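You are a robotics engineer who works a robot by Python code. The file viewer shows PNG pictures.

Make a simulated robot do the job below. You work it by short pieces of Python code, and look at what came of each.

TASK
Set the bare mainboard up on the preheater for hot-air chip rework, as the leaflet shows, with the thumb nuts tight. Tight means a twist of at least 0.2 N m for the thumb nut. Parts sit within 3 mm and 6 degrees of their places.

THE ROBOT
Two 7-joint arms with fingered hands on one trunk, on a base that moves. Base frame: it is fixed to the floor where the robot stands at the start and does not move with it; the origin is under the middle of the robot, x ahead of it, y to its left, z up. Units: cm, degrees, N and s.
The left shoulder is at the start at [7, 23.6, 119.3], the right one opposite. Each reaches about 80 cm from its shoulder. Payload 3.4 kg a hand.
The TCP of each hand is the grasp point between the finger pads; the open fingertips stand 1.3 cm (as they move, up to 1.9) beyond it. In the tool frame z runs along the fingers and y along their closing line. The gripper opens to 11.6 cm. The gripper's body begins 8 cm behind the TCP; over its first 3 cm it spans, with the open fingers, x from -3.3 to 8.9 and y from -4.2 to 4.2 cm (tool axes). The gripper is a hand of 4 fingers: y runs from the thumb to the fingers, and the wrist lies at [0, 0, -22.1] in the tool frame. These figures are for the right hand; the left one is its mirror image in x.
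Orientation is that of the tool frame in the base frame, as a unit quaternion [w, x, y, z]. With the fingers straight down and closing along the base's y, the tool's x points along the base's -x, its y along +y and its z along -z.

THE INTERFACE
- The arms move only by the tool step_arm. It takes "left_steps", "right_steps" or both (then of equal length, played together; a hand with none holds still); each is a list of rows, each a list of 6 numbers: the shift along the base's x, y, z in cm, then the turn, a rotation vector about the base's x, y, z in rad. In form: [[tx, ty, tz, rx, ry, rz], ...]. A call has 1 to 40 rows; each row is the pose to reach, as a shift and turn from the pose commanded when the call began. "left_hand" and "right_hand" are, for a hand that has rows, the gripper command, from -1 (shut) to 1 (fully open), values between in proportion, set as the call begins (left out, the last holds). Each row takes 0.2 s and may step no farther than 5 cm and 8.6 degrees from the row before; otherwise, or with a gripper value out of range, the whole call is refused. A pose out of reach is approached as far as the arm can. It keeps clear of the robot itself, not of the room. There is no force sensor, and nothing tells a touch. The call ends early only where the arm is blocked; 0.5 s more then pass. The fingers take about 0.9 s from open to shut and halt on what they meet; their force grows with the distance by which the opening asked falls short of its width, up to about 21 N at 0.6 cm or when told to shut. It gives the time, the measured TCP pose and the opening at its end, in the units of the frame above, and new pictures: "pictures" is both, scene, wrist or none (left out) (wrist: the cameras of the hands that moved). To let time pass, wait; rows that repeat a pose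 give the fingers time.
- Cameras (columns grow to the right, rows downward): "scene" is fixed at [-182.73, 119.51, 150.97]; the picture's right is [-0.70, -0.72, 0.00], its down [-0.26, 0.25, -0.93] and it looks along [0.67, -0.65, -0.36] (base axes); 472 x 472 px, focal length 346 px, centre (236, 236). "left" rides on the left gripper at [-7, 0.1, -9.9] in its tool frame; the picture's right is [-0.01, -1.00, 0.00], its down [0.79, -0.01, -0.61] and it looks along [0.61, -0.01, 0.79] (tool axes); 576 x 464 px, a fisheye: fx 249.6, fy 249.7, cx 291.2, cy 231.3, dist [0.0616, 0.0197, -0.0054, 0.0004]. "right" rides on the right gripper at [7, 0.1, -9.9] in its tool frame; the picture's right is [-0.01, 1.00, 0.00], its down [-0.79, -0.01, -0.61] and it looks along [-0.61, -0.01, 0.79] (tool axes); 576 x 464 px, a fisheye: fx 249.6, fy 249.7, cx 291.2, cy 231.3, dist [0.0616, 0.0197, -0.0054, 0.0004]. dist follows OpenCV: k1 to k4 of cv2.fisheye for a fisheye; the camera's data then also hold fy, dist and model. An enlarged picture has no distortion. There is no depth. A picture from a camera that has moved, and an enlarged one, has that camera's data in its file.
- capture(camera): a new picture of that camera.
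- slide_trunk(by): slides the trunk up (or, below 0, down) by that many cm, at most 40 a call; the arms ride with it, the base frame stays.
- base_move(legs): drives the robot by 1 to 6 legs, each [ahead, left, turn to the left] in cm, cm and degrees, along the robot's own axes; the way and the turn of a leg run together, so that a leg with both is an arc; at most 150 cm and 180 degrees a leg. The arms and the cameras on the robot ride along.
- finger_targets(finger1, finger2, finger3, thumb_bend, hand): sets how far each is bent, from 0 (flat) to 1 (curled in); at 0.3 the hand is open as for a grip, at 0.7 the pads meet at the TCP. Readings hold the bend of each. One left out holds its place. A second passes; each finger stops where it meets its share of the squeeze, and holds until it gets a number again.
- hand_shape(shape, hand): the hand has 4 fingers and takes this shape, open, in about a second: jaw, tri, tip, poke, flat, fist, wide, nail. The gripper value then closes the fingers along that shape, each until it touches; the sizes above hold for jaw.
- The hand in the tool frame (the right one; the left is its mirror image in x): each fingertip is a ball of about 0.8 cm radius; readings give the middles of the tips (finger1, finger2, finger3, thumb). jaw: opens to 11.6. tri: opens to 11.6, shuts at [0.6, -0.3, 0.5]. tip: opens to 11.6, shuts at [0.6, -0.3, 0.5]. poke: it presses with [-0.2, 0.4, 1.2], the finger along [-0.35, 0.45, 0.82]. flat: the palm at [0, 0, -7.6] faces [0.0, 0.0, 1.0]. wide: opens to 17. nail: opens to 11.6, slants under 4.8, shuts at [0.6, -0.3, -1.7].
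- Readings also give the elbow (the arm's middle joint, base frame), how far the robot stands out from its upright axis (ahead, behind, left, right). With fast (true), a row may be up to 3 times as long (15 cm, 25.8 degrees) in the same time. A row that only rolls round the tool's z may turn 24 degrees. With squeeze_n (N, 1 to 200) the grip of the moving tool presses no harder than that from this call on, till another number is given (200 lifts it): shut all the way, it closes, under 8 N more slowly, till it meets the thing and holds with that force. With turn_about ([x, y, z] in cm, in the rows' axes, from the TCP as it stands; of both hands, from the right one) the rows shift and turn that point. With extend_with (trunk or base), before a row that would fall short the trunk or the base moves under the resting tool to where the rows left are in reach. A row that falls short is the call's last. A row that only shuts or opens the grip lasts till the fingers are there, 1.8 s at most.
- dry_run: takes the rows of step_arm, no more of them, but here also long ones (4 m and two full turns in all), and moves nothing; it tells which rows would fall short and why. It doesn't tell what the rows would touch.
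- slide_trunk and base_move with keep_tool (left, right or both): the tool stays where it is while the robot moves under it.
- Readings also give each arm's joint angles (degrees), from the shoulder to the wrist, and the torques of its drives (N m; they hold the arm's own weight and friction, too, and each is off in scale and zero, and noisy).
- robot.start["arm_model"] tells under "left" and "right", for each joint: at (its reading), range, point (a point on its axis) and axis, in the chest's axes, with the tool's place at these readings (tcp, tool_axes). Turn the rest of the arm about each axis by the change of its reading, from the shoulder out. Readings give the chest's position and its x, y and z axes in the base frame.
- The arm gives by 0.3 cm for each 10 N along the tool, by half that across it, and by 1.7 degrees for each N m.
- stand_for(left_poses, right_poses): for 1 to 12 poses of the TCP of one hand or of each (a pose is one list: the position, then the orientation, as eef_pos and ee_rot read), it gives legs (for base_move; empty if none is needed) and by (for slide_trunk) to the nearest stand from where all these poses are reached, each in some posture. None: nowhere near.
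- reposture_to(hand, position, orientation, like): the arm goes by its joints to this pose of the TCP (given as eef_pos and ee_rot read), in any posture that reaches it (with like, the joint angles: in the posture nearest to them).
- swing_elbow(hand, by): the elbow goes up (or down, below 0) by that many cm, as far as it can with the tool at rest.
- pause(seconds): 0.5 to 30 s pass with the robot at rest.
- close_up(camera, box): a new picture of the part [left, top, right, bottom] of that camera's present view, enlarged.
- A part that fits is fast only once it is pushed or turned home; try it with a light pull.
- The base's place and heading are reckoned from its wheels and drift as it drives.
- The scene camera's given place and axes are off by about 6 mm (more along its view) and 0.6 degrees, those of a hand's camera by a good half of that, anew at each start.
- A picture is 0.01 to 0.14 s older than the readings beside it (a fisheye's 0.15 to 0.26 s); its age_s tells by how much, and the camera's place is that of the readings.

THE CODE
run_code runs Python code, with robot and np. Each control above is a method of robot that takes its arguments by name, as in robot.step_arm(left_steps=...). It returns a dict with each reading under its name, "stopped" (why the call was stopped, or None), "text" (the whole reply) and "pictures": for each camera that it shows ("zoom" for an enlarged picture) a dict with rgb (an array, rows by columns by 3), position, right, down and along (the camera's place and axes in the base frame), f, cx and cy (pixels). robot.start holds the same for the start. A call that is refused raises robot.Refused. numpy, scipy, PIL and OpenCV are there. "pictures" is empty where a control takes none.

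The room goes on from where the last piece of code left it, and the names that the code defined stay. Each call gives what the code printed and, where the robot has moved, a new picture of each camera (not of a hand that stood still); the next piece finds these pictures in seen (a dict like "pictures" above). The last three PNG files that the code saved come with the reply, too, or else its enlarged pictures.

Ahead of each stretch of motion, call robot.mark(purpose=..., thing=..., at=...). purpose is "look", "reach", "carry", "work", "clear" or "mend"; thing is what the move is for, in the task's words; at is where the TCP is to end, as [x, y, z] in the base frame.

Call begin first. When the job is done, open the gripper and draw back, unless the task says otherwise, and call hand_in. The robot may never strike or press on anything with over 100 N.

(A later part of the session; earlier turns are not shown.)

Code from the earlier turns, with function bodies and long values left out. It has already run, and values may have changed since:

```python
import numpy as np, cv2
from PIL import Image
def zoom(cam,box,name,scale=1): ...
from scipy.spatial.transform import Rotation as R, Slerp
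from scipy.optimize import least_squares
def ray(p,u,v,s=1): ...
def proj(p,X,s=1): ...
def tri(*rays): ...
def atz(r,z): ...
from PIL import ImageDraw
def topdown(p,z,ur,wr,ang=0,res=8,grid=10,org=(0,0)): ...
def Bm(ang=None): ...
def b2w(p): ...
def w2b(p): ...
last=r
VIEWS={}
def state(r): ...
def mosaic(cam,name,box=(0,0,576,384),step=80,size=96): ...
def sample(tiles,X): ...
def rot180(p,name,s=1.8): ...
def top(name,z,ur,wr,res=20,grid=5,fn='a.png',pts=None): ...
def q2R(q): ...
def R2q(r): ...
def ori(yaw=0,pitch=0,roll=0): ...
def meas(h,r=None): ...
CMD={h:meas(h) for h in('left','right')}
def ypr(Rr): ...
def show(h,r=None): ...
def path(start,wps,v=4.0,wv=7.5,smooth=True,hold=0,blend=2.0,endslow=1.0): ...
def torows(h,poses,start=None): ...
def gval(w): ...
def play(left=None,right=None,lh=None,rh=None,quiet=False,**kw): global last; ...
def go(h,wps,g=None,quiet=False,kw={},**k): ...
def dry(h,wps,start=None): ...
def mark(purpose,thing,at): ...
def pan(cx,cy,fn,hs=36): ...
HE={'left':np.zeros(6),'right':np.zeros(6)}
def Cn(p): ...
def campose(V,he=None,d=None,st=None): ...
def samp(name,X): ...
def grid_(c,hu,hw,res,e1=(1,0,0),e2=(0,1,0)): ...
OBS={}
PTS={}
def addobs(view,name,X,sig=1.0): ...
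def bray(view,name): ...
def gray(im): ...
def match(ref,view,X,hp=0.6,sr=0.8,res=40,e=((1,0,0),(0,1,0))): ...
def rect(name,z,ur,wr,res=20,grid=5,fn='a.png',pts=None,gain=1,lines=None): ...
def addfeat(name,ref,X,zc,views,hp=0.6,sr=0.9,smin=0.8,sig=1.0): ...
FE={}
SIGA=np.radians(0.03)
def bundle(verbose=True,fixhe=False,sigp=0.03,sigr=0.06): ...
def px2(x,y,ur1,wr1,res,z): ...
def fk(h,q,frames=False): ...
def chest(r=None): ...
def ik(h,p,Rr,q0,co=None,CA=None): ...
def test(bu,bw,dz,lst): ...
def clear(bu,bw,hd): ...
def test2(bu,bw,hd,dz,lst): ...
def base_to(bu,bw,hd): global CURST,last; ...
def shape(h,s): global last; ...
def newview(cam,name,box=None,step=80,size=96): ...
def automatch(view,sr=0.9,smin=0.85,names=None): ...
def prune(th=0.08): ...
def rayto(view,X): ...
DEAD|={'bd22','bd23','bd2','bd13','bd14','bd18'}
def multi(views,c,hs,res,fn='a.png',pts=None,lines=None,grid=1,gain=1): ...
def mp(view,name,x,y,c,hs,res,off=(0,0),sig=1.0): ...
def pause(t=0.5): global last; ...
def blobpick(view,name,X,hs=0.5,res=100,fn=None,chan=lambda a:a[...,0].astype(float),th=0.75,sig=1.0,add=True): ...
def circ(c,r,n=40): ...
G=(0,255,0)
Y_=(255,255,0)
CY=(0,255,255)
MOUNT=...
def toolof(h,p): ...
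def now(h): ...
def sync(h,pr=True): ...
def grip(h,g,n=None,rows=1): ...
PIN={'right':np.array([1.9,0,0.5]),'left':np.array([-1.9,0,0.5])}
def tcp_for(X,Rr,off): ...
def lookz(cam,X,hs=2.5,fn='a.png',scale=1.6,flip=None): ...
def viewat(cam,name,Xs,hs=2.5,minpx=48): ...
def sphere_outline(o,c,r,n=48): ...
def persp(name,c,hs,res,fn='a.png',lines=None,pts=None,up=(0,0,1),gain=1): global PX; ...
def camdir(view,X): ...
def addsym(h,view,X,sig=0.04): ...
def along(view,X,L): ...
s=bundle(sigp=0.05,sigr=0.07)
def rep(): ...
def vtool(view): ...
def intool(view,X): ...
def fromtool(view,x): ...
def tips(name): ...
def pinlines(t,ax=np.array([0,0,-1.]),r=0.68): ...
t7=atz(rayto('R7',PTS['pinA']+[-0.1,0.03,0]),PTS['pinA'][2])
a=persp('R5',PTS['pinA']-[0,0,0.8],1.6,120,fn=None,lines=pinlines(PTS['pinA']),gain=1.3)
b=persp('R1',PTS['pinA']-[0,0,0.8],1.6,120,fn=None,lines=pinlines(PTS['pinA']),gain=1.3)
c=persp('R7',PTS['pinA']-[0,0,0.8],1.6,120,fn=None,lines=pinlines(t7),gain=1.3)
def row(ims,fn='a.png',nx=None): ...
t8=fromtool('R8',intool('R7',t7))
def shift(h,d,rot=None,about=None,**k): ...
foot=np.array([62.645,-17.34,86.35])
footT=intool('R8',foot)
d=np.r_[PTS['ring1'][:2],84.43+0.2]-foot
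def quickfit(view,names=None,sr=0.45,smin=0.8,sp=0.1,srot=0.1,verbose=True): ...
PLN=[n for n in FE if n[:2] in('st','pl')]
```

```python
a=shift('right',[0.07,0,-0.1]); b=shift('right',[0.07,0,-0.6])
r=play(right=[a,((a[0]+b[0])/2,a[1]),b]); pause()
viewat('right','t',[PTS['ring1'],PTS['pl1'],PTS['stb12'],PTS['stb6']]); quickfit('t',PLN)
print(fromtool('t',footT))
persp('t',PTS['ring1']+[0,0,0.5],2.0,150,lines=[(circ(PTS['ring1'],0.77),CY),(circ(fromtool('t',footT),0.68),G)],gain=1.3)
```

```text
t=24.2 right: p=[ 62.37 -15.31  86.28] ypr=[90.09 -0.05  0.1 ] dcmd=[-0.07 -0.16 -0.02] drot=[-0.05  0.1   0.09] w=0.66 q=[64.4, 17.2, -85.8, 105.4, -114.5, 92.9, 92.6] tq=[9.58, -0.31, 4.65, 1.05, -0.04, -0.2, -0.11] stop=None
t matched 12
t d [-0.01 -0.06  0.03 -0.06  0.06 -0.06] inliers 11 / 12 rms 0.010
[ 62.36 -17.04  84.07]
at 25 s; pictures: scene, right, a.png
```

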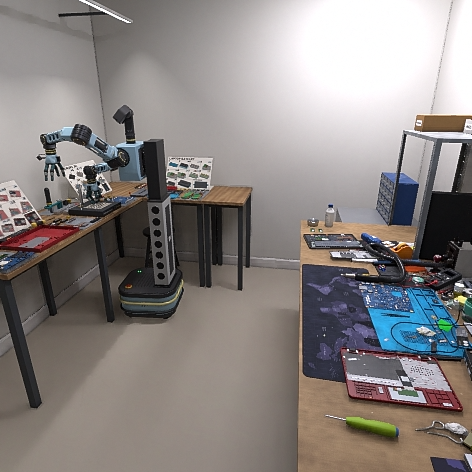

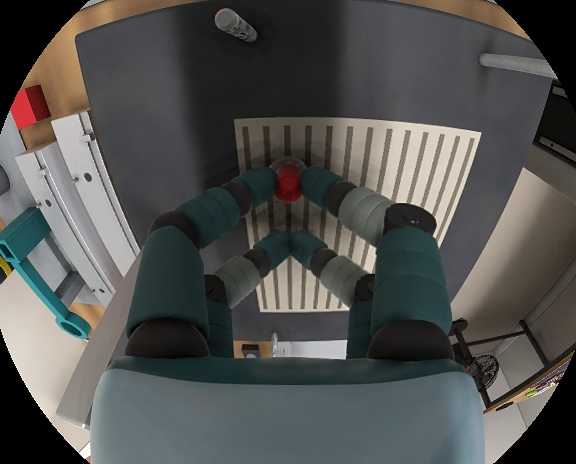

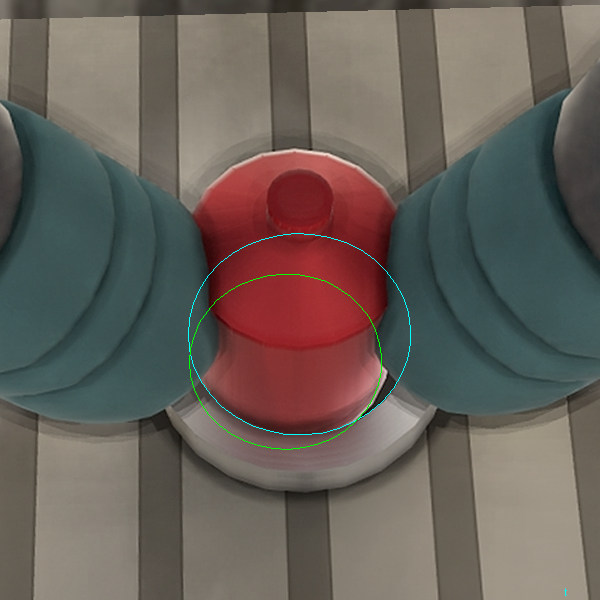

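```python
def dropview(n):
    for k in list(OBS):
        if k[0]==n: del OBS[k]
def syncv(view):
    h=VIEWS[view]['cam']; P,Rr=vtool(view); print('sync',h,P,ypr(Rr),'d',P-CMD[h][0],np.degrees((Rr*CMD[h][1].inv()).as_rotvec())); CMD[h]=(P,Rr)
syncv('t'); dropview('t')
p0=CMD['right'][0]; O=ori(90)
mark('clear','red support pin',p0+[0,0,6])
grip('right',gval(3.6))
viewat('right','t',[PTS['ring1']]); 
persp('t',PTS['ring1']+[0,0,0.5],2.0,120,lines=pinlines(np.r_[PTS['ring1'][:2],84.05+2.2]),gain=1.3)
pg=tcp_for([60.42,-64.3,80.95],O,PIN['right'])
mark('reach','second red support pin',pg)
r=go('right',[(p0+[0,0,4],O),(p0+[0,-3,7],O),([61.5,-30,93],O),(pg+[0,3,7],O),(pg+[0,0,3],O),(pg,O)],v=4.5,blend=3,endslow=1.5)
pause()
viewat('right','R10',[PTS['pinB'],[60,-48,81.4],[55,-46,81.4],PTS['mat1'],PTS['mat2']]); print(blobpick('R10','pinB',PTS['pinB'],th=0.6,hs=0.35))
quickfit('R10',[n for n in FE if n[:2] in('bd','ma')])
print(intool('R10',PTS['pinB']))
o,C=campose(VIEWS['R10'])
persp('R10',PTS['pinB']-[0,0,0.8],(2,4),110,fn='b.png',lines=pinlines(PTS['pinB'])+[(sphere_outline(o,t,0.8),CY) for t in tips('R10')],gain=1.3)
```

```text
sync right [ 62.38 -15.26  86.3 ] [90.14 -0.13  0.02] d [-0.06 -0.11 -0.01] [-0.13  0.02  0.14]
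grip 3.54 [[1.87, 2.63, 0.53], [-1.95, 2.51, 0.57], [-1.91, -2.57, 0.48], [1.95, -2.61, 0.58]] [0.58, 0.58, 0.58, 0.57] None
t=30.4 right: p=[ 60.44 -62.47  81.38] ypr=[90.09  0.05  0.15] dcmd=[ 0.02 -0.07 -0.07] drot=[0.05 0.15 0.09] w=3.58 q=[48.9, 102.2, -85.3, 118.1, -100.5, 54.9, 25.6] tq=[3.94, 7.17, 4.81, 0.45, -0.04, -0.06, -0.07] stop=None
(array([ 60.44, -64.32,  81.88]), np.float64(0.17))
R10 matched 0
R10 d [-0.02  0.01  0.01  0.    0.    0.  ] inliers 1 / 1 rms 0.000
[ 2.02  0.13 -0.48]
at 31 s; pictures: scene, right, a.png, b.png
```

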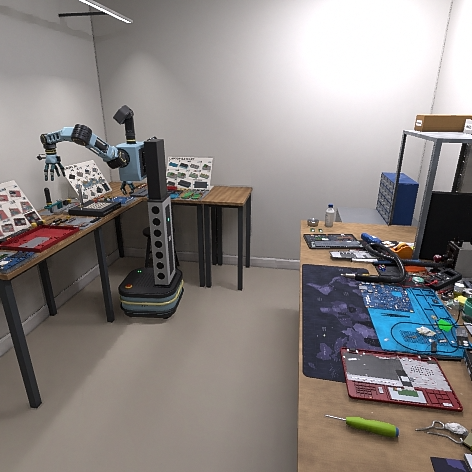

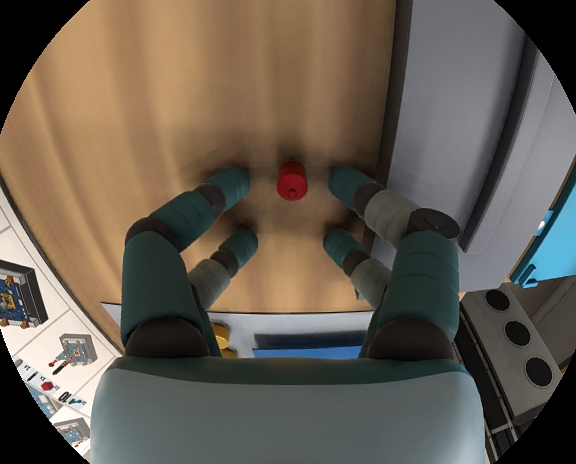

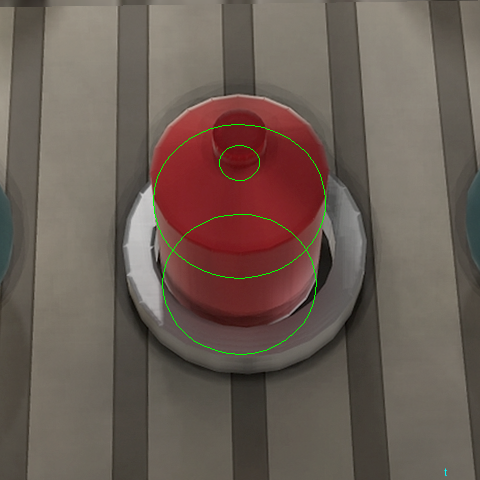

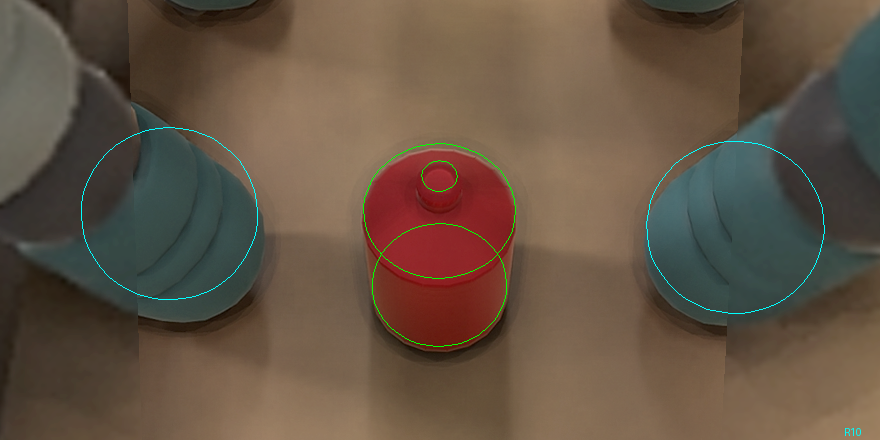

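```python
r=grip('right',-1,8)
viewat('right','t',[PTS['pinB']]); VIEWS['t']['d']=VIEWS['R10']['d']
a=persp('t',PTS['pinB']-[0,0,0.8],1.6,140,fn=None,lines=pinlines(PTS['pinB']),gain=1.3)
O=ori(90); footT=intool('R10',PTS['pinB']-[0,0,2.2]); footT[1]=0.1
hov=tcp_for([*PTS['ring2'][:2],84.43+0.8],O,footT); p0=CMD['right'][0]
mark('carry','second red support pin',hov-[0,0,1.2])
r=go('right',[(p0+[0,0,6],O),(p0+[-1,8,11.5],O),([56.5,-20,93],O),(hov+[0,0,4],O),(hov,O)],v=4.5,blend=3,endslow=1.3)
pause()
viewat('right','R11',[PTS['ring2'],PTS['ring1'],PTS['stb12'],PTS['stb6'],PTS['sta6'],PTS['sta12'],PTS['pl1']]); quickfit('R11',PLN)
f=fromtool('R11',footT); print(f,PTS['ring2'])
b=persp('R11',PTS['ring2']+[0,0,1],2.0,170,fn=None,lines=[(circ(PTS['ring2'],0.77),CY)]+pinlines(f+[0,0,2.2]),gain=1.3)
row([a,b])
persp('R11',PTS['ring1']+[0,0,0.5],2.0,120,fn='b.png',lines=pinlines(np.r_[PTS['ring1'][:2],84.05+2.2])+[(circ(PTS['ring1'],0.77),CY)],gain=1.3)
```

```text
grip 0.67 [[1.89, 1.38, 0.37], [-1.96, 0.58, 0.38], [-1.93, -0.64, 0.38], [1.89, -1.11, 0.4]] [0.66, 0.71, 0.71, 0.67] None
t=34.9 right: p=[ 59.03 -47.22  92.88] ypr=[90.24  0.25  0.26] dcmd=[  4.49 -41.23   5.93] drot=[0.25 0.26 0.24] w=0.6 q=[57.2, 95.6, -69.1, 144.0, -97.6, 80.6, 55.6] tq=[5.04, 4.09, 4.97, -0.16, 0.06, -0.16, -0.19] stop=None
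R11 matched 6
R11 d [ 0.05  0.   -0.01 -0.    0.   -0.02] inliers 5 / 6 rms 0.008
[ 58.94 -49.13  91.11] [54.44 -8.02 84.41]
at 35 s; pictures: scene, right, a.png, b.png
```

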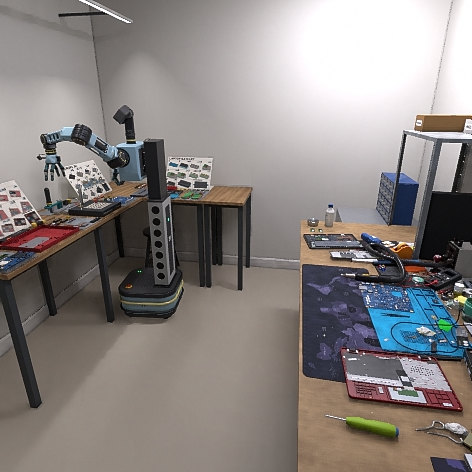

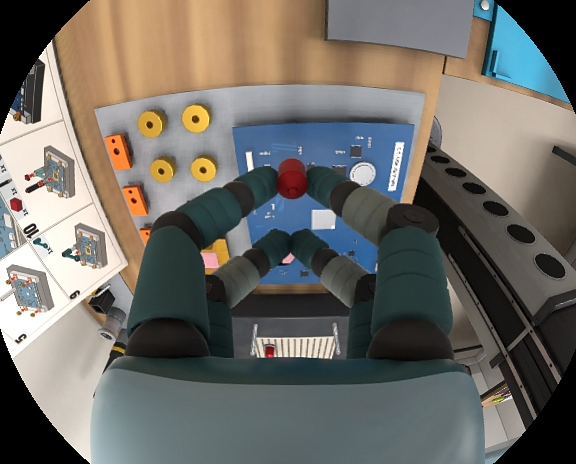

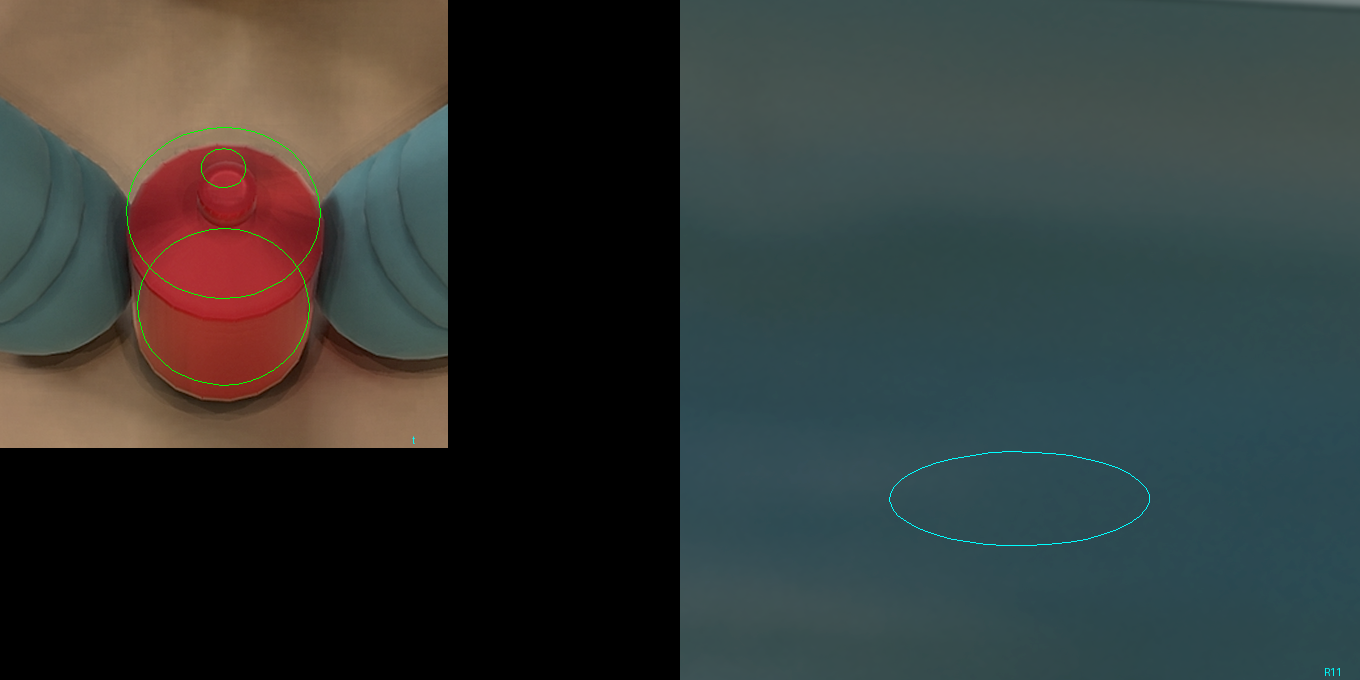

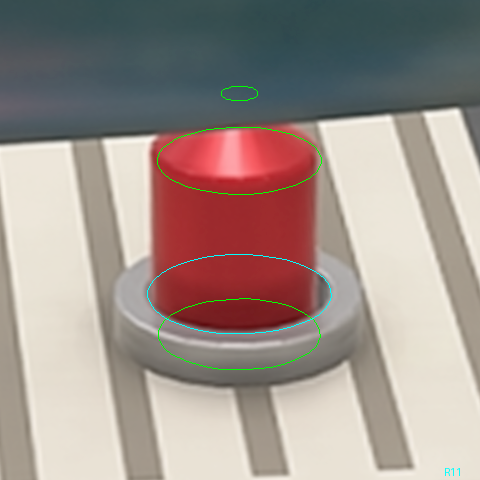

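```python
dropview('R11'); dropview('t')
newview('right','R11',(100,80,420,300)); VIEWS['R11']['tool']=toolof('right',VIEWS['R11']['full'])
quickfit('R11',[n for n in FE if n[:2] in('bd','be','ma','cl')],sr=0.4)
s=bundle(sigp=0.07,sigr=0.07); rep(); prune(0.05)
syncv('R11')
def play(left=None,right=None,lh=None,rh=None,quiet=False,check=True,**kw):
    global last
    n=max(len(left or []),len(right or []))
    if left: left=list(left)+[left[-1]]*(n-len(left))
    if right: right=list(right)+[right[-1]]*(n-len(right))
    if check and n>3:
        k=-(-n//40); a={h+'_steps':torows(h,ps[::-1][::k][::-1]) for h,ps in(('left',left),('right',right)) if ps}
        t=robot.dry_run(**a)['text']
        if 'every row is in reach' not in t: print(t); raise RuntimeError('not in reach; nothing moved')
    for i in range(0,n,40):
        a=dict(kw)
        for h,ps,g in(('left',left,lh),('right',right,rh)):
            if ps:
                a[h+'_steps']=torows(h,ps[i:i+40])
                if g is not None and i==0: a[h+'_hand']=g
        r=robot.step_arm(**a); last=r; bad=bool(r['stopped'])
        for h,ps in(('left',left),('right',right)):
            if ps:
                CMD[h]=ps[min(i+40,n)-1]
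                if np.linalg.norm(meas(h)[0]-CMD[h][0])>1.0: bad=True
        if bad:
            print('STOPPED',r['text'])
            for h,ps in(('left',left),('right',right)):
                if ps: show(h); sync(h)
            raise RuntimeError('move ended short')
    if not quiet:
        for h,ps in(('left',left),('right',right)):
            if ps: show(h)
    return r
wp=[([62.5,-40,92.5],O),([61,-26,92.8],O),(hov+[1,-4,5],O),(hov+[0,0,3],O),(hov,O)]
print(robot.dry_run(right_steps=torows('right',path(CMD['right'],wp,v=4.5,blend=3)))['text'])
rect('R11',81.4,(46,80),(-56,-26),30,fn='a.png')
```

```text
R11 matched 13
R11 d [ 0.02 -0.02  0.06 -0.02  0.03 -0.09] inliers 13 / 13 rms 0.010
left  [-0.3  -0.36 -0.15 -0.19  0.06 -0.24] +- [0.13 0.15 0.17 0.13 0.1  0.1 ]
right [ 0.02 -0.26  0.12 -0.15 -0.03 -0.16] +- [0.03 0.14 0.12 0.08 0.09 0.08]
stand 0 [ 0.11 -0.06  0.04]
L1 47 rms 0.009 [-0.07 -0.1  -0.06  0.06  0.1   0.04]
L2 35 rms 0.009 [ 0.03  0.05  0.01 -0.01 -0.02 -0.  ]
R1 52 rms 0.009 [ 0.1   0.1  -0.05 -0.03  0.04 -0.06]
R10 1 rms 0.001 [-0.02  0.01  0.01  0.    0.    0.  ]
R11 13 rms 0.005 [ 0.01 -0.02  0.04 -0.01  0.01 -0.06]
R2 16 rms 0.004 [-0.1  -0.01  0.05  0.03  0.11 -0.01]
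R3 6 rms 0.011 [ 0.03  0.04  0.07  0.04 -0.03  0.02]
R4 13 rms 0.006 [-0.09  0.1   0.15  0.17 -0.43 -0.86]
R5 13 rms 0.004 [-0.    0.03 -0.02 -0.01 -0.01  0.03]
R6 6 rms 0.005 [-0.03  0.01  0.23  0.12 -0.13  0.06]
R7 3 rms 0.008 [-0.05 -0.   -0.08 -0.02 -0.    0.05]
R8 13 rms 0.007 [-0.04 -0.08 -0.02 -0.02  0.    0.02]
R9 10 rms 0.006 [ 0.05 -0.02  0.02  0.03 -0.01  0.  ]
worst [(('R1', 'sta0'), np.float64(0.03)), (('L1', 'mat2'), np.float64(0.03)), (('L2', 'mat1'), np.float64(0.02)), (('L1', 'stb10'), np.float64(0.02)), (('R1', 'stb2'), np.float64(0.02))]
{'sFL': array([63.84, -1.33, 88.62]), 'sNL': array([52.87, -1.38, 88.6 ]), 'sFR': array([ 63.94, -23.68,  88.66]), 'sNR': array([ 52.97, -23.73,  88.63]), 'ring1': array([ 62.42, -17.02,  84.43]), 'ring2': array([54.4 , -8.06, 84.41]), 'pl0': array([64.85, -5.08, 84.06]), 'pl1': array([ 64.84, -19.98,  84.08]), 'pl2': array([51.93, -5.05, 84.02]), 'pinA': array([ 61.67, -58.13,  81.88]), 'pinB': array([ 60.43, -64.32,  81.89]), 'mat0': array([ 78.4 , -27.97,  79.81]), 'mat1': array([ 78.48, -52.33,  79.84]), 'mat2': array([ 46.69, -52.46,  79.78]), 'bd4': array([ 61.15, -39.93,  81.4 ])}
plate 14.90630264678704 12.917350576797377 studs 10.964782098161978 22.354768664040062
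sync right [ 59.   -47.14  92.88] [90.11  0.27  0.23] d [  4.46 -41.14   5.93] [0.27 0.23 0.11]
every row is in reach
right fingertips at the last pose, as now bent (base frame): [[47.8, 24.3, 86.4], [46.2, 27.9, 86.5], [47.2, 28.6, 86.5], [49.9, 25.8, 86.4]]
at 35 s; pictures: scene, a.png
```

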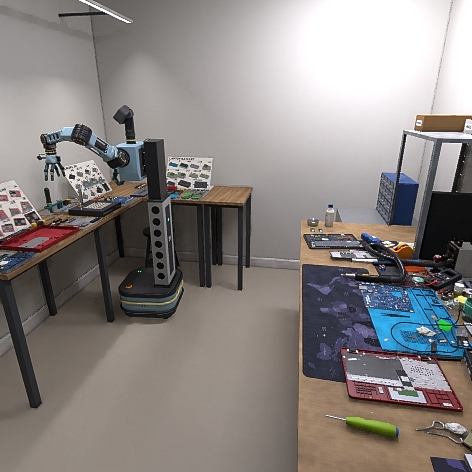

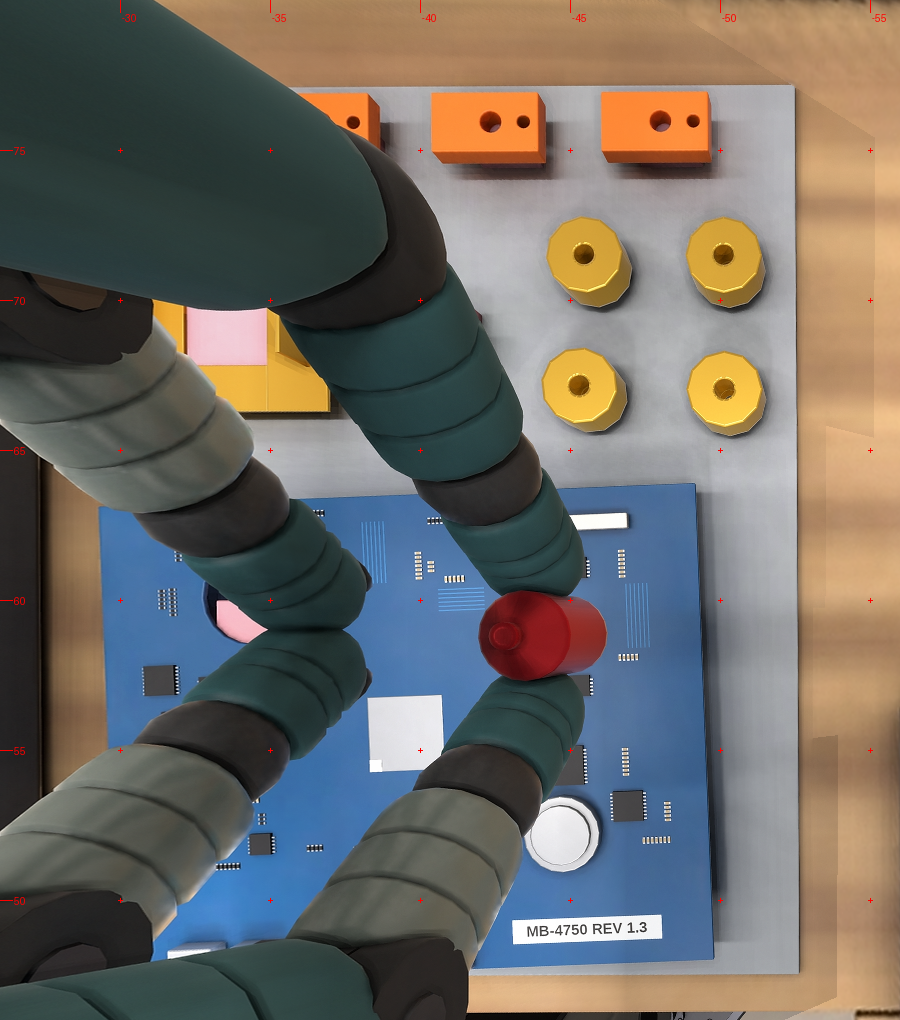

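```python
footT=intool('R10',PTS['pinB']-[0,0,2.2])+[0.1,0,0]; print(footT)
hov=tcp_for([*PTS['ring2'][:2],84.43+0.7],O,footT)
wp=[([62.5,-40,92.5],O),([61,-26,92.8],O),(hov+[1,-4,5],O),(hov+[0,0,3],O),(hov,O)]
r=go('right',wp,v=4.5,blend=3,endslow=1.3)
pause()
viewat('right','R12',[PTS['ring2'],PTS['ring1'],PTS['sta6'],PTS['sta12'],PTS['sta0']]); quickfit('R12',PLN)
f=fromtool('R12',footT); print(f,PTS['ring2'])
b=persp('R12',PTS['ring2']+[0,0,1],2.0,200,lines=[(circ(PTS['ring2'],0.77),CY)]+pinlines(f+[0,0,2.2]),gain=1.3)
persp('R12',PTS['ring1']+[0,0,0.5],2.0,120,fn='b.png',lines=pinlines(np.r_[PTS['ring1'][:2],84.05+2.2])+[(circ(PTS['ring1'],0.77),CY)],gain=1.3)
```

```text
[2.14 0.12 1.71]
t=39.5 right: p=[54.55 -6.01 86.83] ypr=[89.98 -0.41  0.05] dcmd=[ 0.03 -0.09 -0.01] drot=[-0.41  0.05 -0.02] w=0.63 q=[65.7, -3.7, -91.1, 96.7, -114.0, 93.5, 106.1] tq=[10.81, -2.44, 6.11, 2.08, 0.13, -0.05, -0.15] stop=None
R12 matched 3
R12 d [-0.06 -0.12 -0.05 -0.03 -0.01  0.03] inliers 3 / 3 rms 0.010
[54.49 -8.07 85.14] [54.4  -8.06 84.41]
at 40 s; pictures: scene, right, a.png, b.png
```

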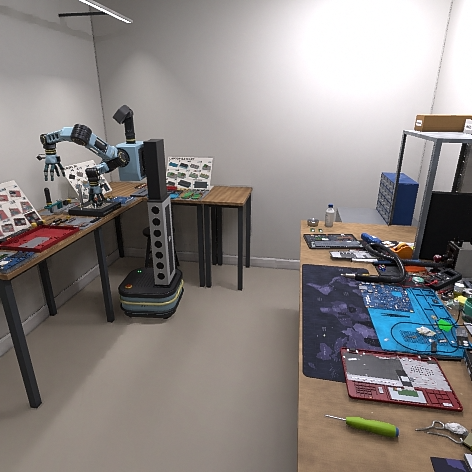

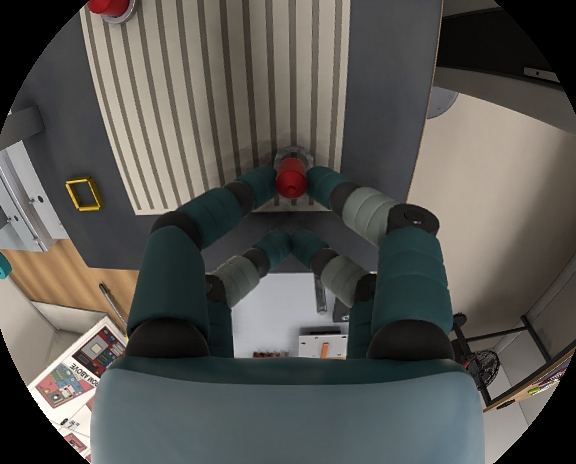

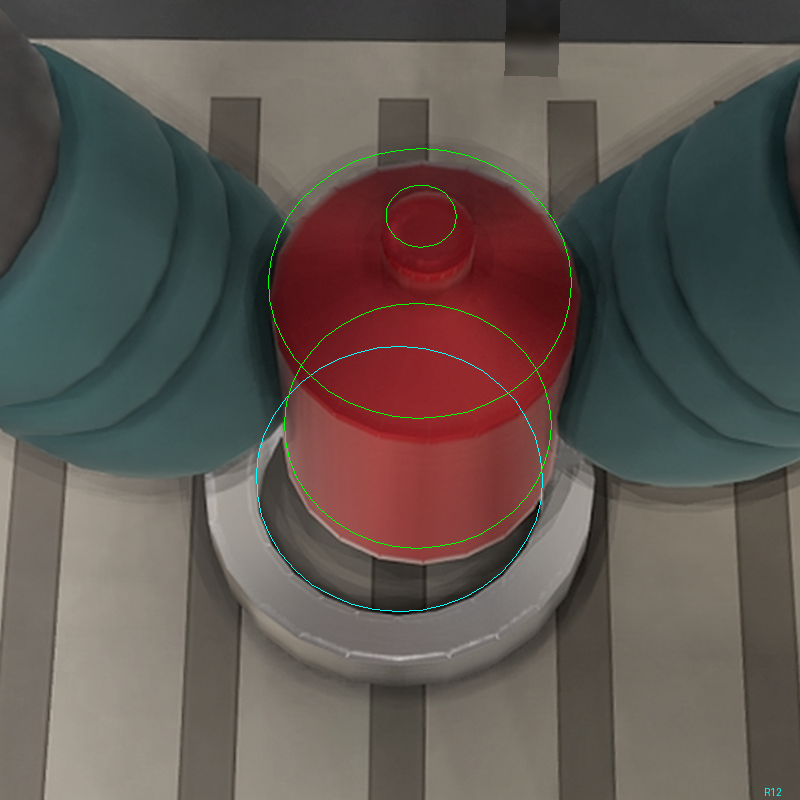

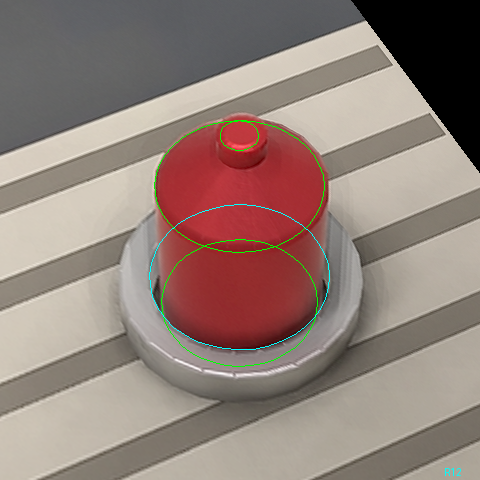

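```python
a=shift('right',[-0.12,0.06,-0.3]); b=shift('right',[-0.12,0.06,-1.07])
r=play(right=[a,(a[0]*0.6+b[0]*0.4,a[1]),(a[0]*0.25+b[0]*0.75,a[1]),b]); pause()
viewat('right','t',[PTS['ring2'],PTS['sta6'],PTS['sta12'],PTS['sta0']]); quickfit('t',PLN)
footT=footT+[0.08,0.02,0]
print(fromtool('t',footT))
persp('t',PTS['ring2']+[0,0,0.5],2.0,150,lines=[(circ(PTS['ring2'],0.77),CY),(circ(fromtool('t',footT),0.68),G)],gain=1.3)
```

```text
t=41.4 right: p=[54.28 -5.87 85.81] ypr=[89.98 -0.36 -0.06] dcmd=[-0.12 -0.01  0.04] drot=[-0.36 -0.06 -0.02] w=0.68 q=[65.0, -4.0, -92.2, 95.9, -115.0, 92.5, 106.0] tq=[9.08, -2.48, 3.75, 1.5, 0.37, -0.14, -0.17] stop=None
t matched 4
t d [ 0.01 -0.06  0.07 -0.    0.01 -0.02] inliers 4 / 4 rms 0.013
[54.37 -8.06 84.13]
at 42 s; pictures: scene, right, a.png
```

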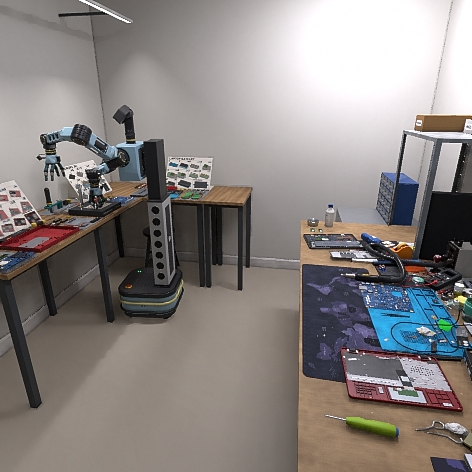

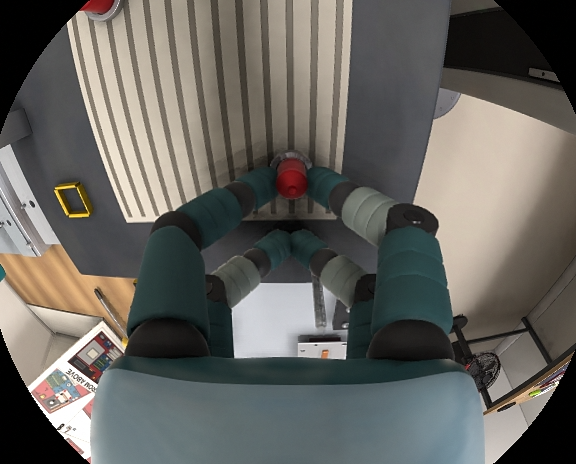

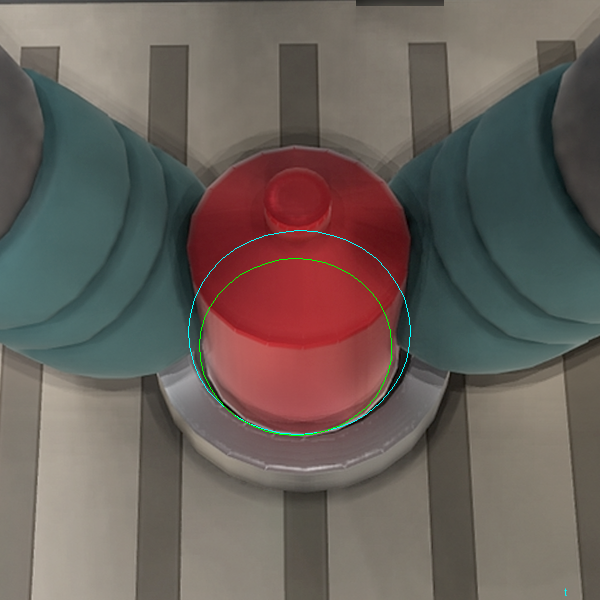

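```python
syncv('t'); dropview('t')
mark('clear','second red support pin',CMD['right'][0]+[0,0,7])
grip('right',gval(3.6))
def fingerplane(view,x=1.9,res=28,fn=None):
    P,Rr=vtool(view); M=Rr.as_matrix(); a=samp(view,grid_(P+M@[x,0,-4],7,11,res,-M[:,2],M[:,1])); im=Image.fromarray((255*(a/255.)**0.6).astype(np.uint8)); d=ImageDraw.Draw(im)
    for z in range(-10,3):
        for y in range(-10,11):
            X,Yy=(11-y)*res,(z+11)*res; d.line([(X-2,Yy),(X+2,Yy)],fill=(255,0,0)); d.line([(X,Yy-2),(X,Yy+2)],fill=(255,0,0))
            if y==0: d.text((X+3,Yy-5),str(z),fill=Y_)
            if z==2: d.text((X-3,Yy+4),str(y),fill=Y_)
    return im
row([fingerplane('R1'),fingerplane('R5'),fingerplane('R11')],nx=2)
multi(['L1','L2','R3','R8'],[83,-11,82.1],(11,13),23,fn='b.png',grid=2)
```

```text
sync right [54.51 -5.83 85.83] [89.94 -0.3  -0.17] d [0.11 0.03 0.06] [-0.3  -0.17 -0.06]
grip 3.36 [[1.84, 2.29, 0.35], [-1.85, 2.28, 0.47], [-1.84, -2.26, 0.41], [1.93, -2.47, 0.37]] [0.59, 0.6, 0.61, 0.58] None
at 44 s; pictures: scene, right, a.png, b.png
```

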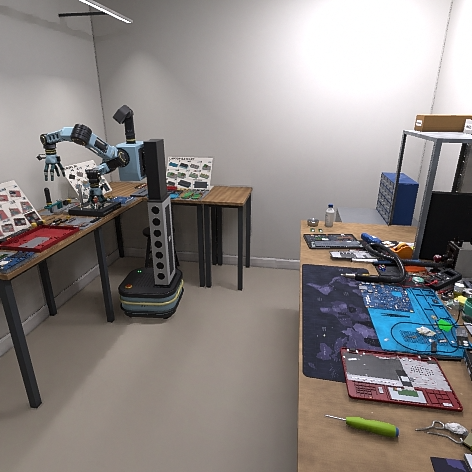

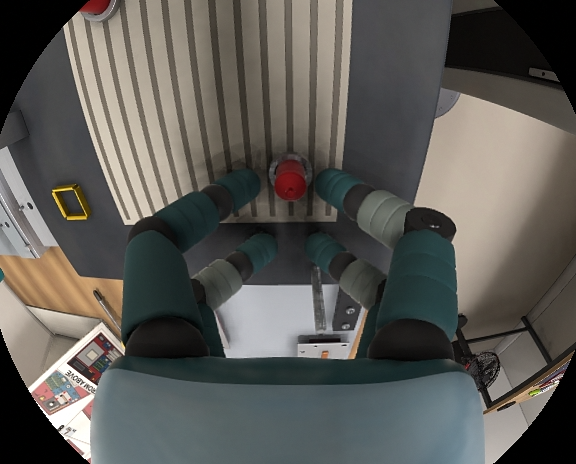

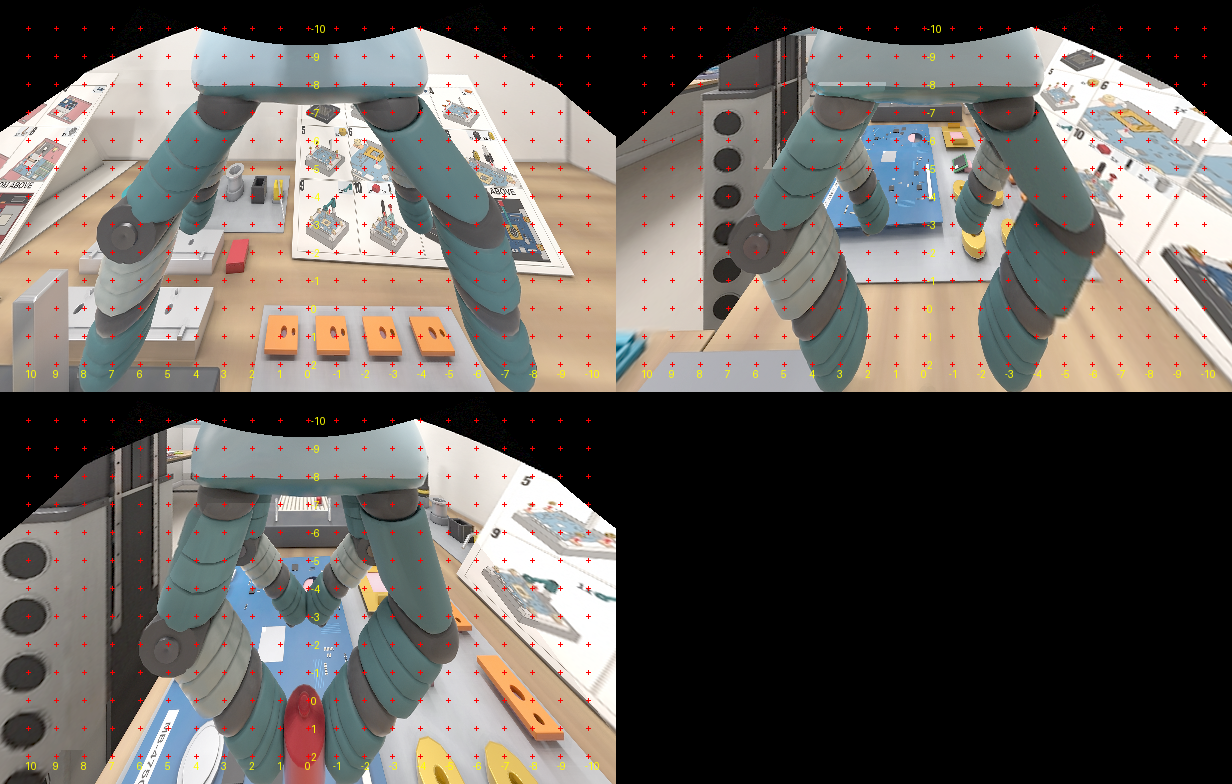

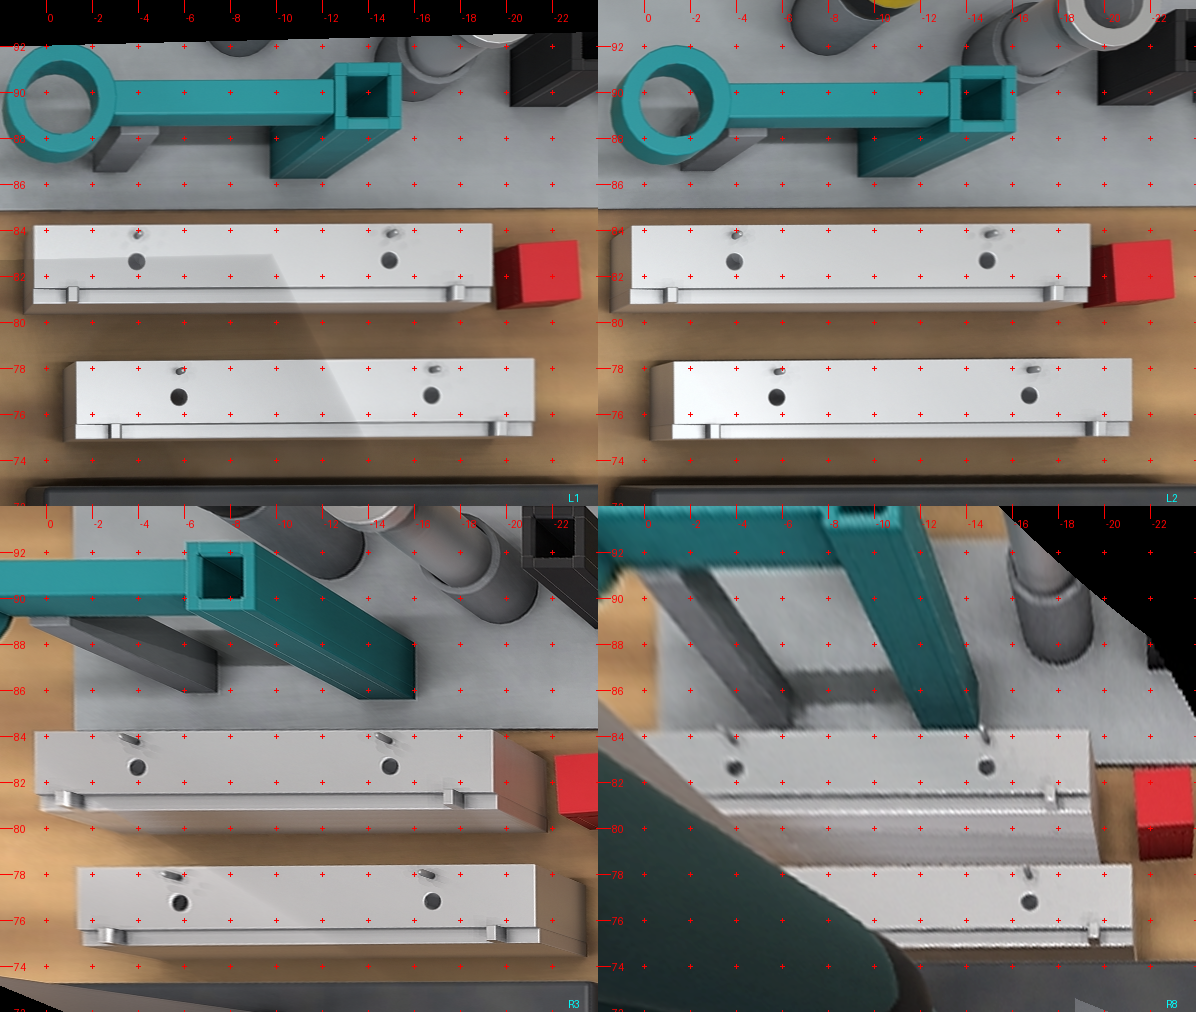

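```python
P,Rr=now('right')
viewat('scene','S1',[P+[0,0,4]],hs=8,minpx=20); viewat('left','L3',[P+[0,0,4],P+[3,2,3],P+[-3,2,3]],hs=4)
def planeview(view,P,Rr,x,res=45,hz=6,hy=8,zc=-4,lines=None):
    M=Rr.as_matrix(); a=samp(view,grid_(P+M@[x,0,zc],hz,hy,res,-M[:,2],M[:,1])); im=Image.fromarray((255*(a/255.)**0.6).astype(np.uint8)); d=ImageDraw.Draw(im)
    for z in range(int(zc-hz),int(zc+hz)+1):
        for y in range(-hy,hy+1):
            X,Yy=(hy-y)*res,(z-zc+hz)*res; d.line([(X-2,Yy),(X+2,Yy)],fill=(255,0,0)); d.line([(X,Yy-2),(X,Yy+2)],fill=(255,0,0))
            if y==0: d.text((X+3,Yy-5),str(z),fill=Y_)
            if z==zc+hz-1: d.text((X-3,Yy+4),str(y),fill=Y_)
    for L,col in lines or []: d.line([((hy-y)*res,(z-zc+hz)*res) for y,z in L],fill=col)
    return im
planeview('S1',P,Rr,-1.9,res=55).save('a.png')
persp('L3',P+[0,0,4],8,55,fn='b.png',gain=1.4)
print(last['right_fingertips'])
```

```text
[[1.84, 2.29, 0.35], [-1.85, 2.28, 0.47], [-1.84, -2.26, 0.41], [1.93, -2.47, 0.37]]
at 44 s; pictures: a.png, b.png
```

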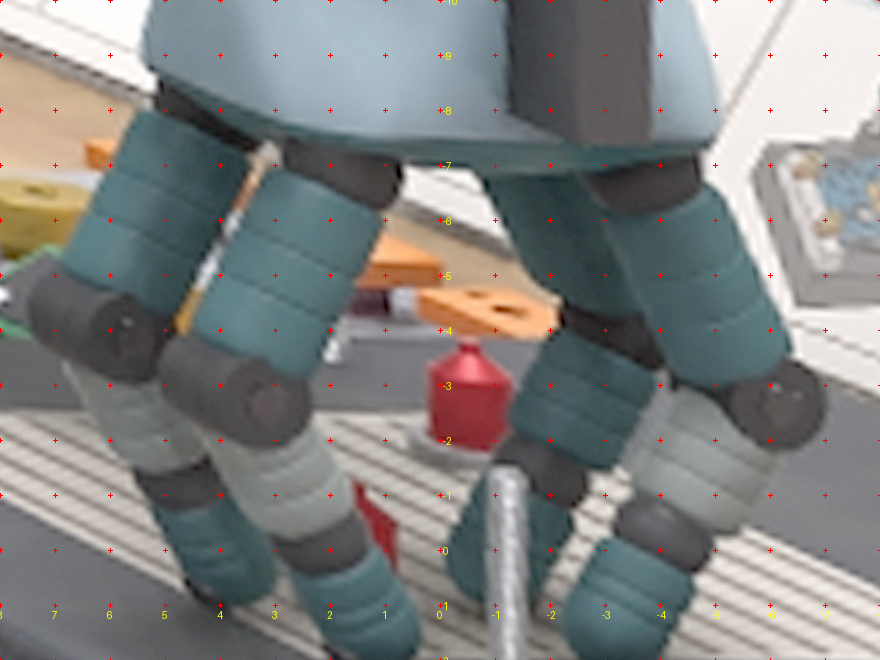

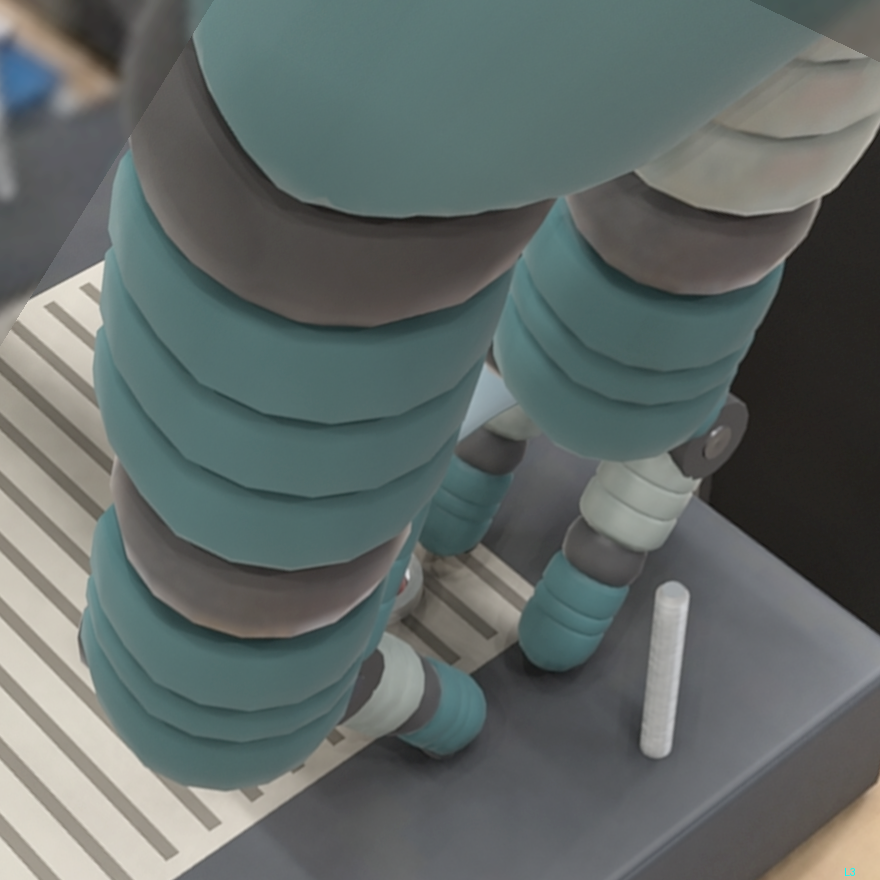

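```python
for n,X in dict(rFa=[82.66,-3.95,82.1],rFb=[82.7,-14.92,82.1],rNa=[76.75,-5.78,82.1],rNb=[76.82,-16.75,82.1]).items():
    print(n,addfeat(n,'L1',X,82.1,['L2','R3','R1','R2','R8'],hp=0.5,sr=0.4,smin=0.8,sig=1.5))
s=bundle(sigp=0.07,sigr=0.07,verbose=False); prune(0.05); print({n:PTS[n] for n in('rFa','rFb','rNa','rNb')})
multi(['L1','L2','R3','R2'],[88.5,-6.5,85.8],(4,9.5),32,grid=1)
multi(['L1','R3'],[79,-10.5,82.1],(7,12),48,grid=1,fn='b.png')
```

```text
rFa [('L2', 0.98), ('R3', 0.96), ('R2', 0.94), ('R8', 0.94)]
rFb [('L2', 0.99), ('R3', 0.98), ('R1', 0.98), ('R2', 0.97), ('R8', 0.97)]
rNa [('L2', 1.0), ('R3', 0.97), ('R1', 0.98), ('R2', 0.96)]
rNb [('L2', 1.0), ('R3', 0.99), ('R1', 0.99), ('R2', 0.98), ('R8', 0.98)]
{'rFa': array([82.71, -3.9 , 82.07]), 'rFb': array([ 82.74, -14.87,  82.07]), 'rNa': array([76.79, -5.74, 82.05]), 'rNb': array([ 76.86, -16.72,  82.06])}
at 44 s; pictures: a.png, b.png
```

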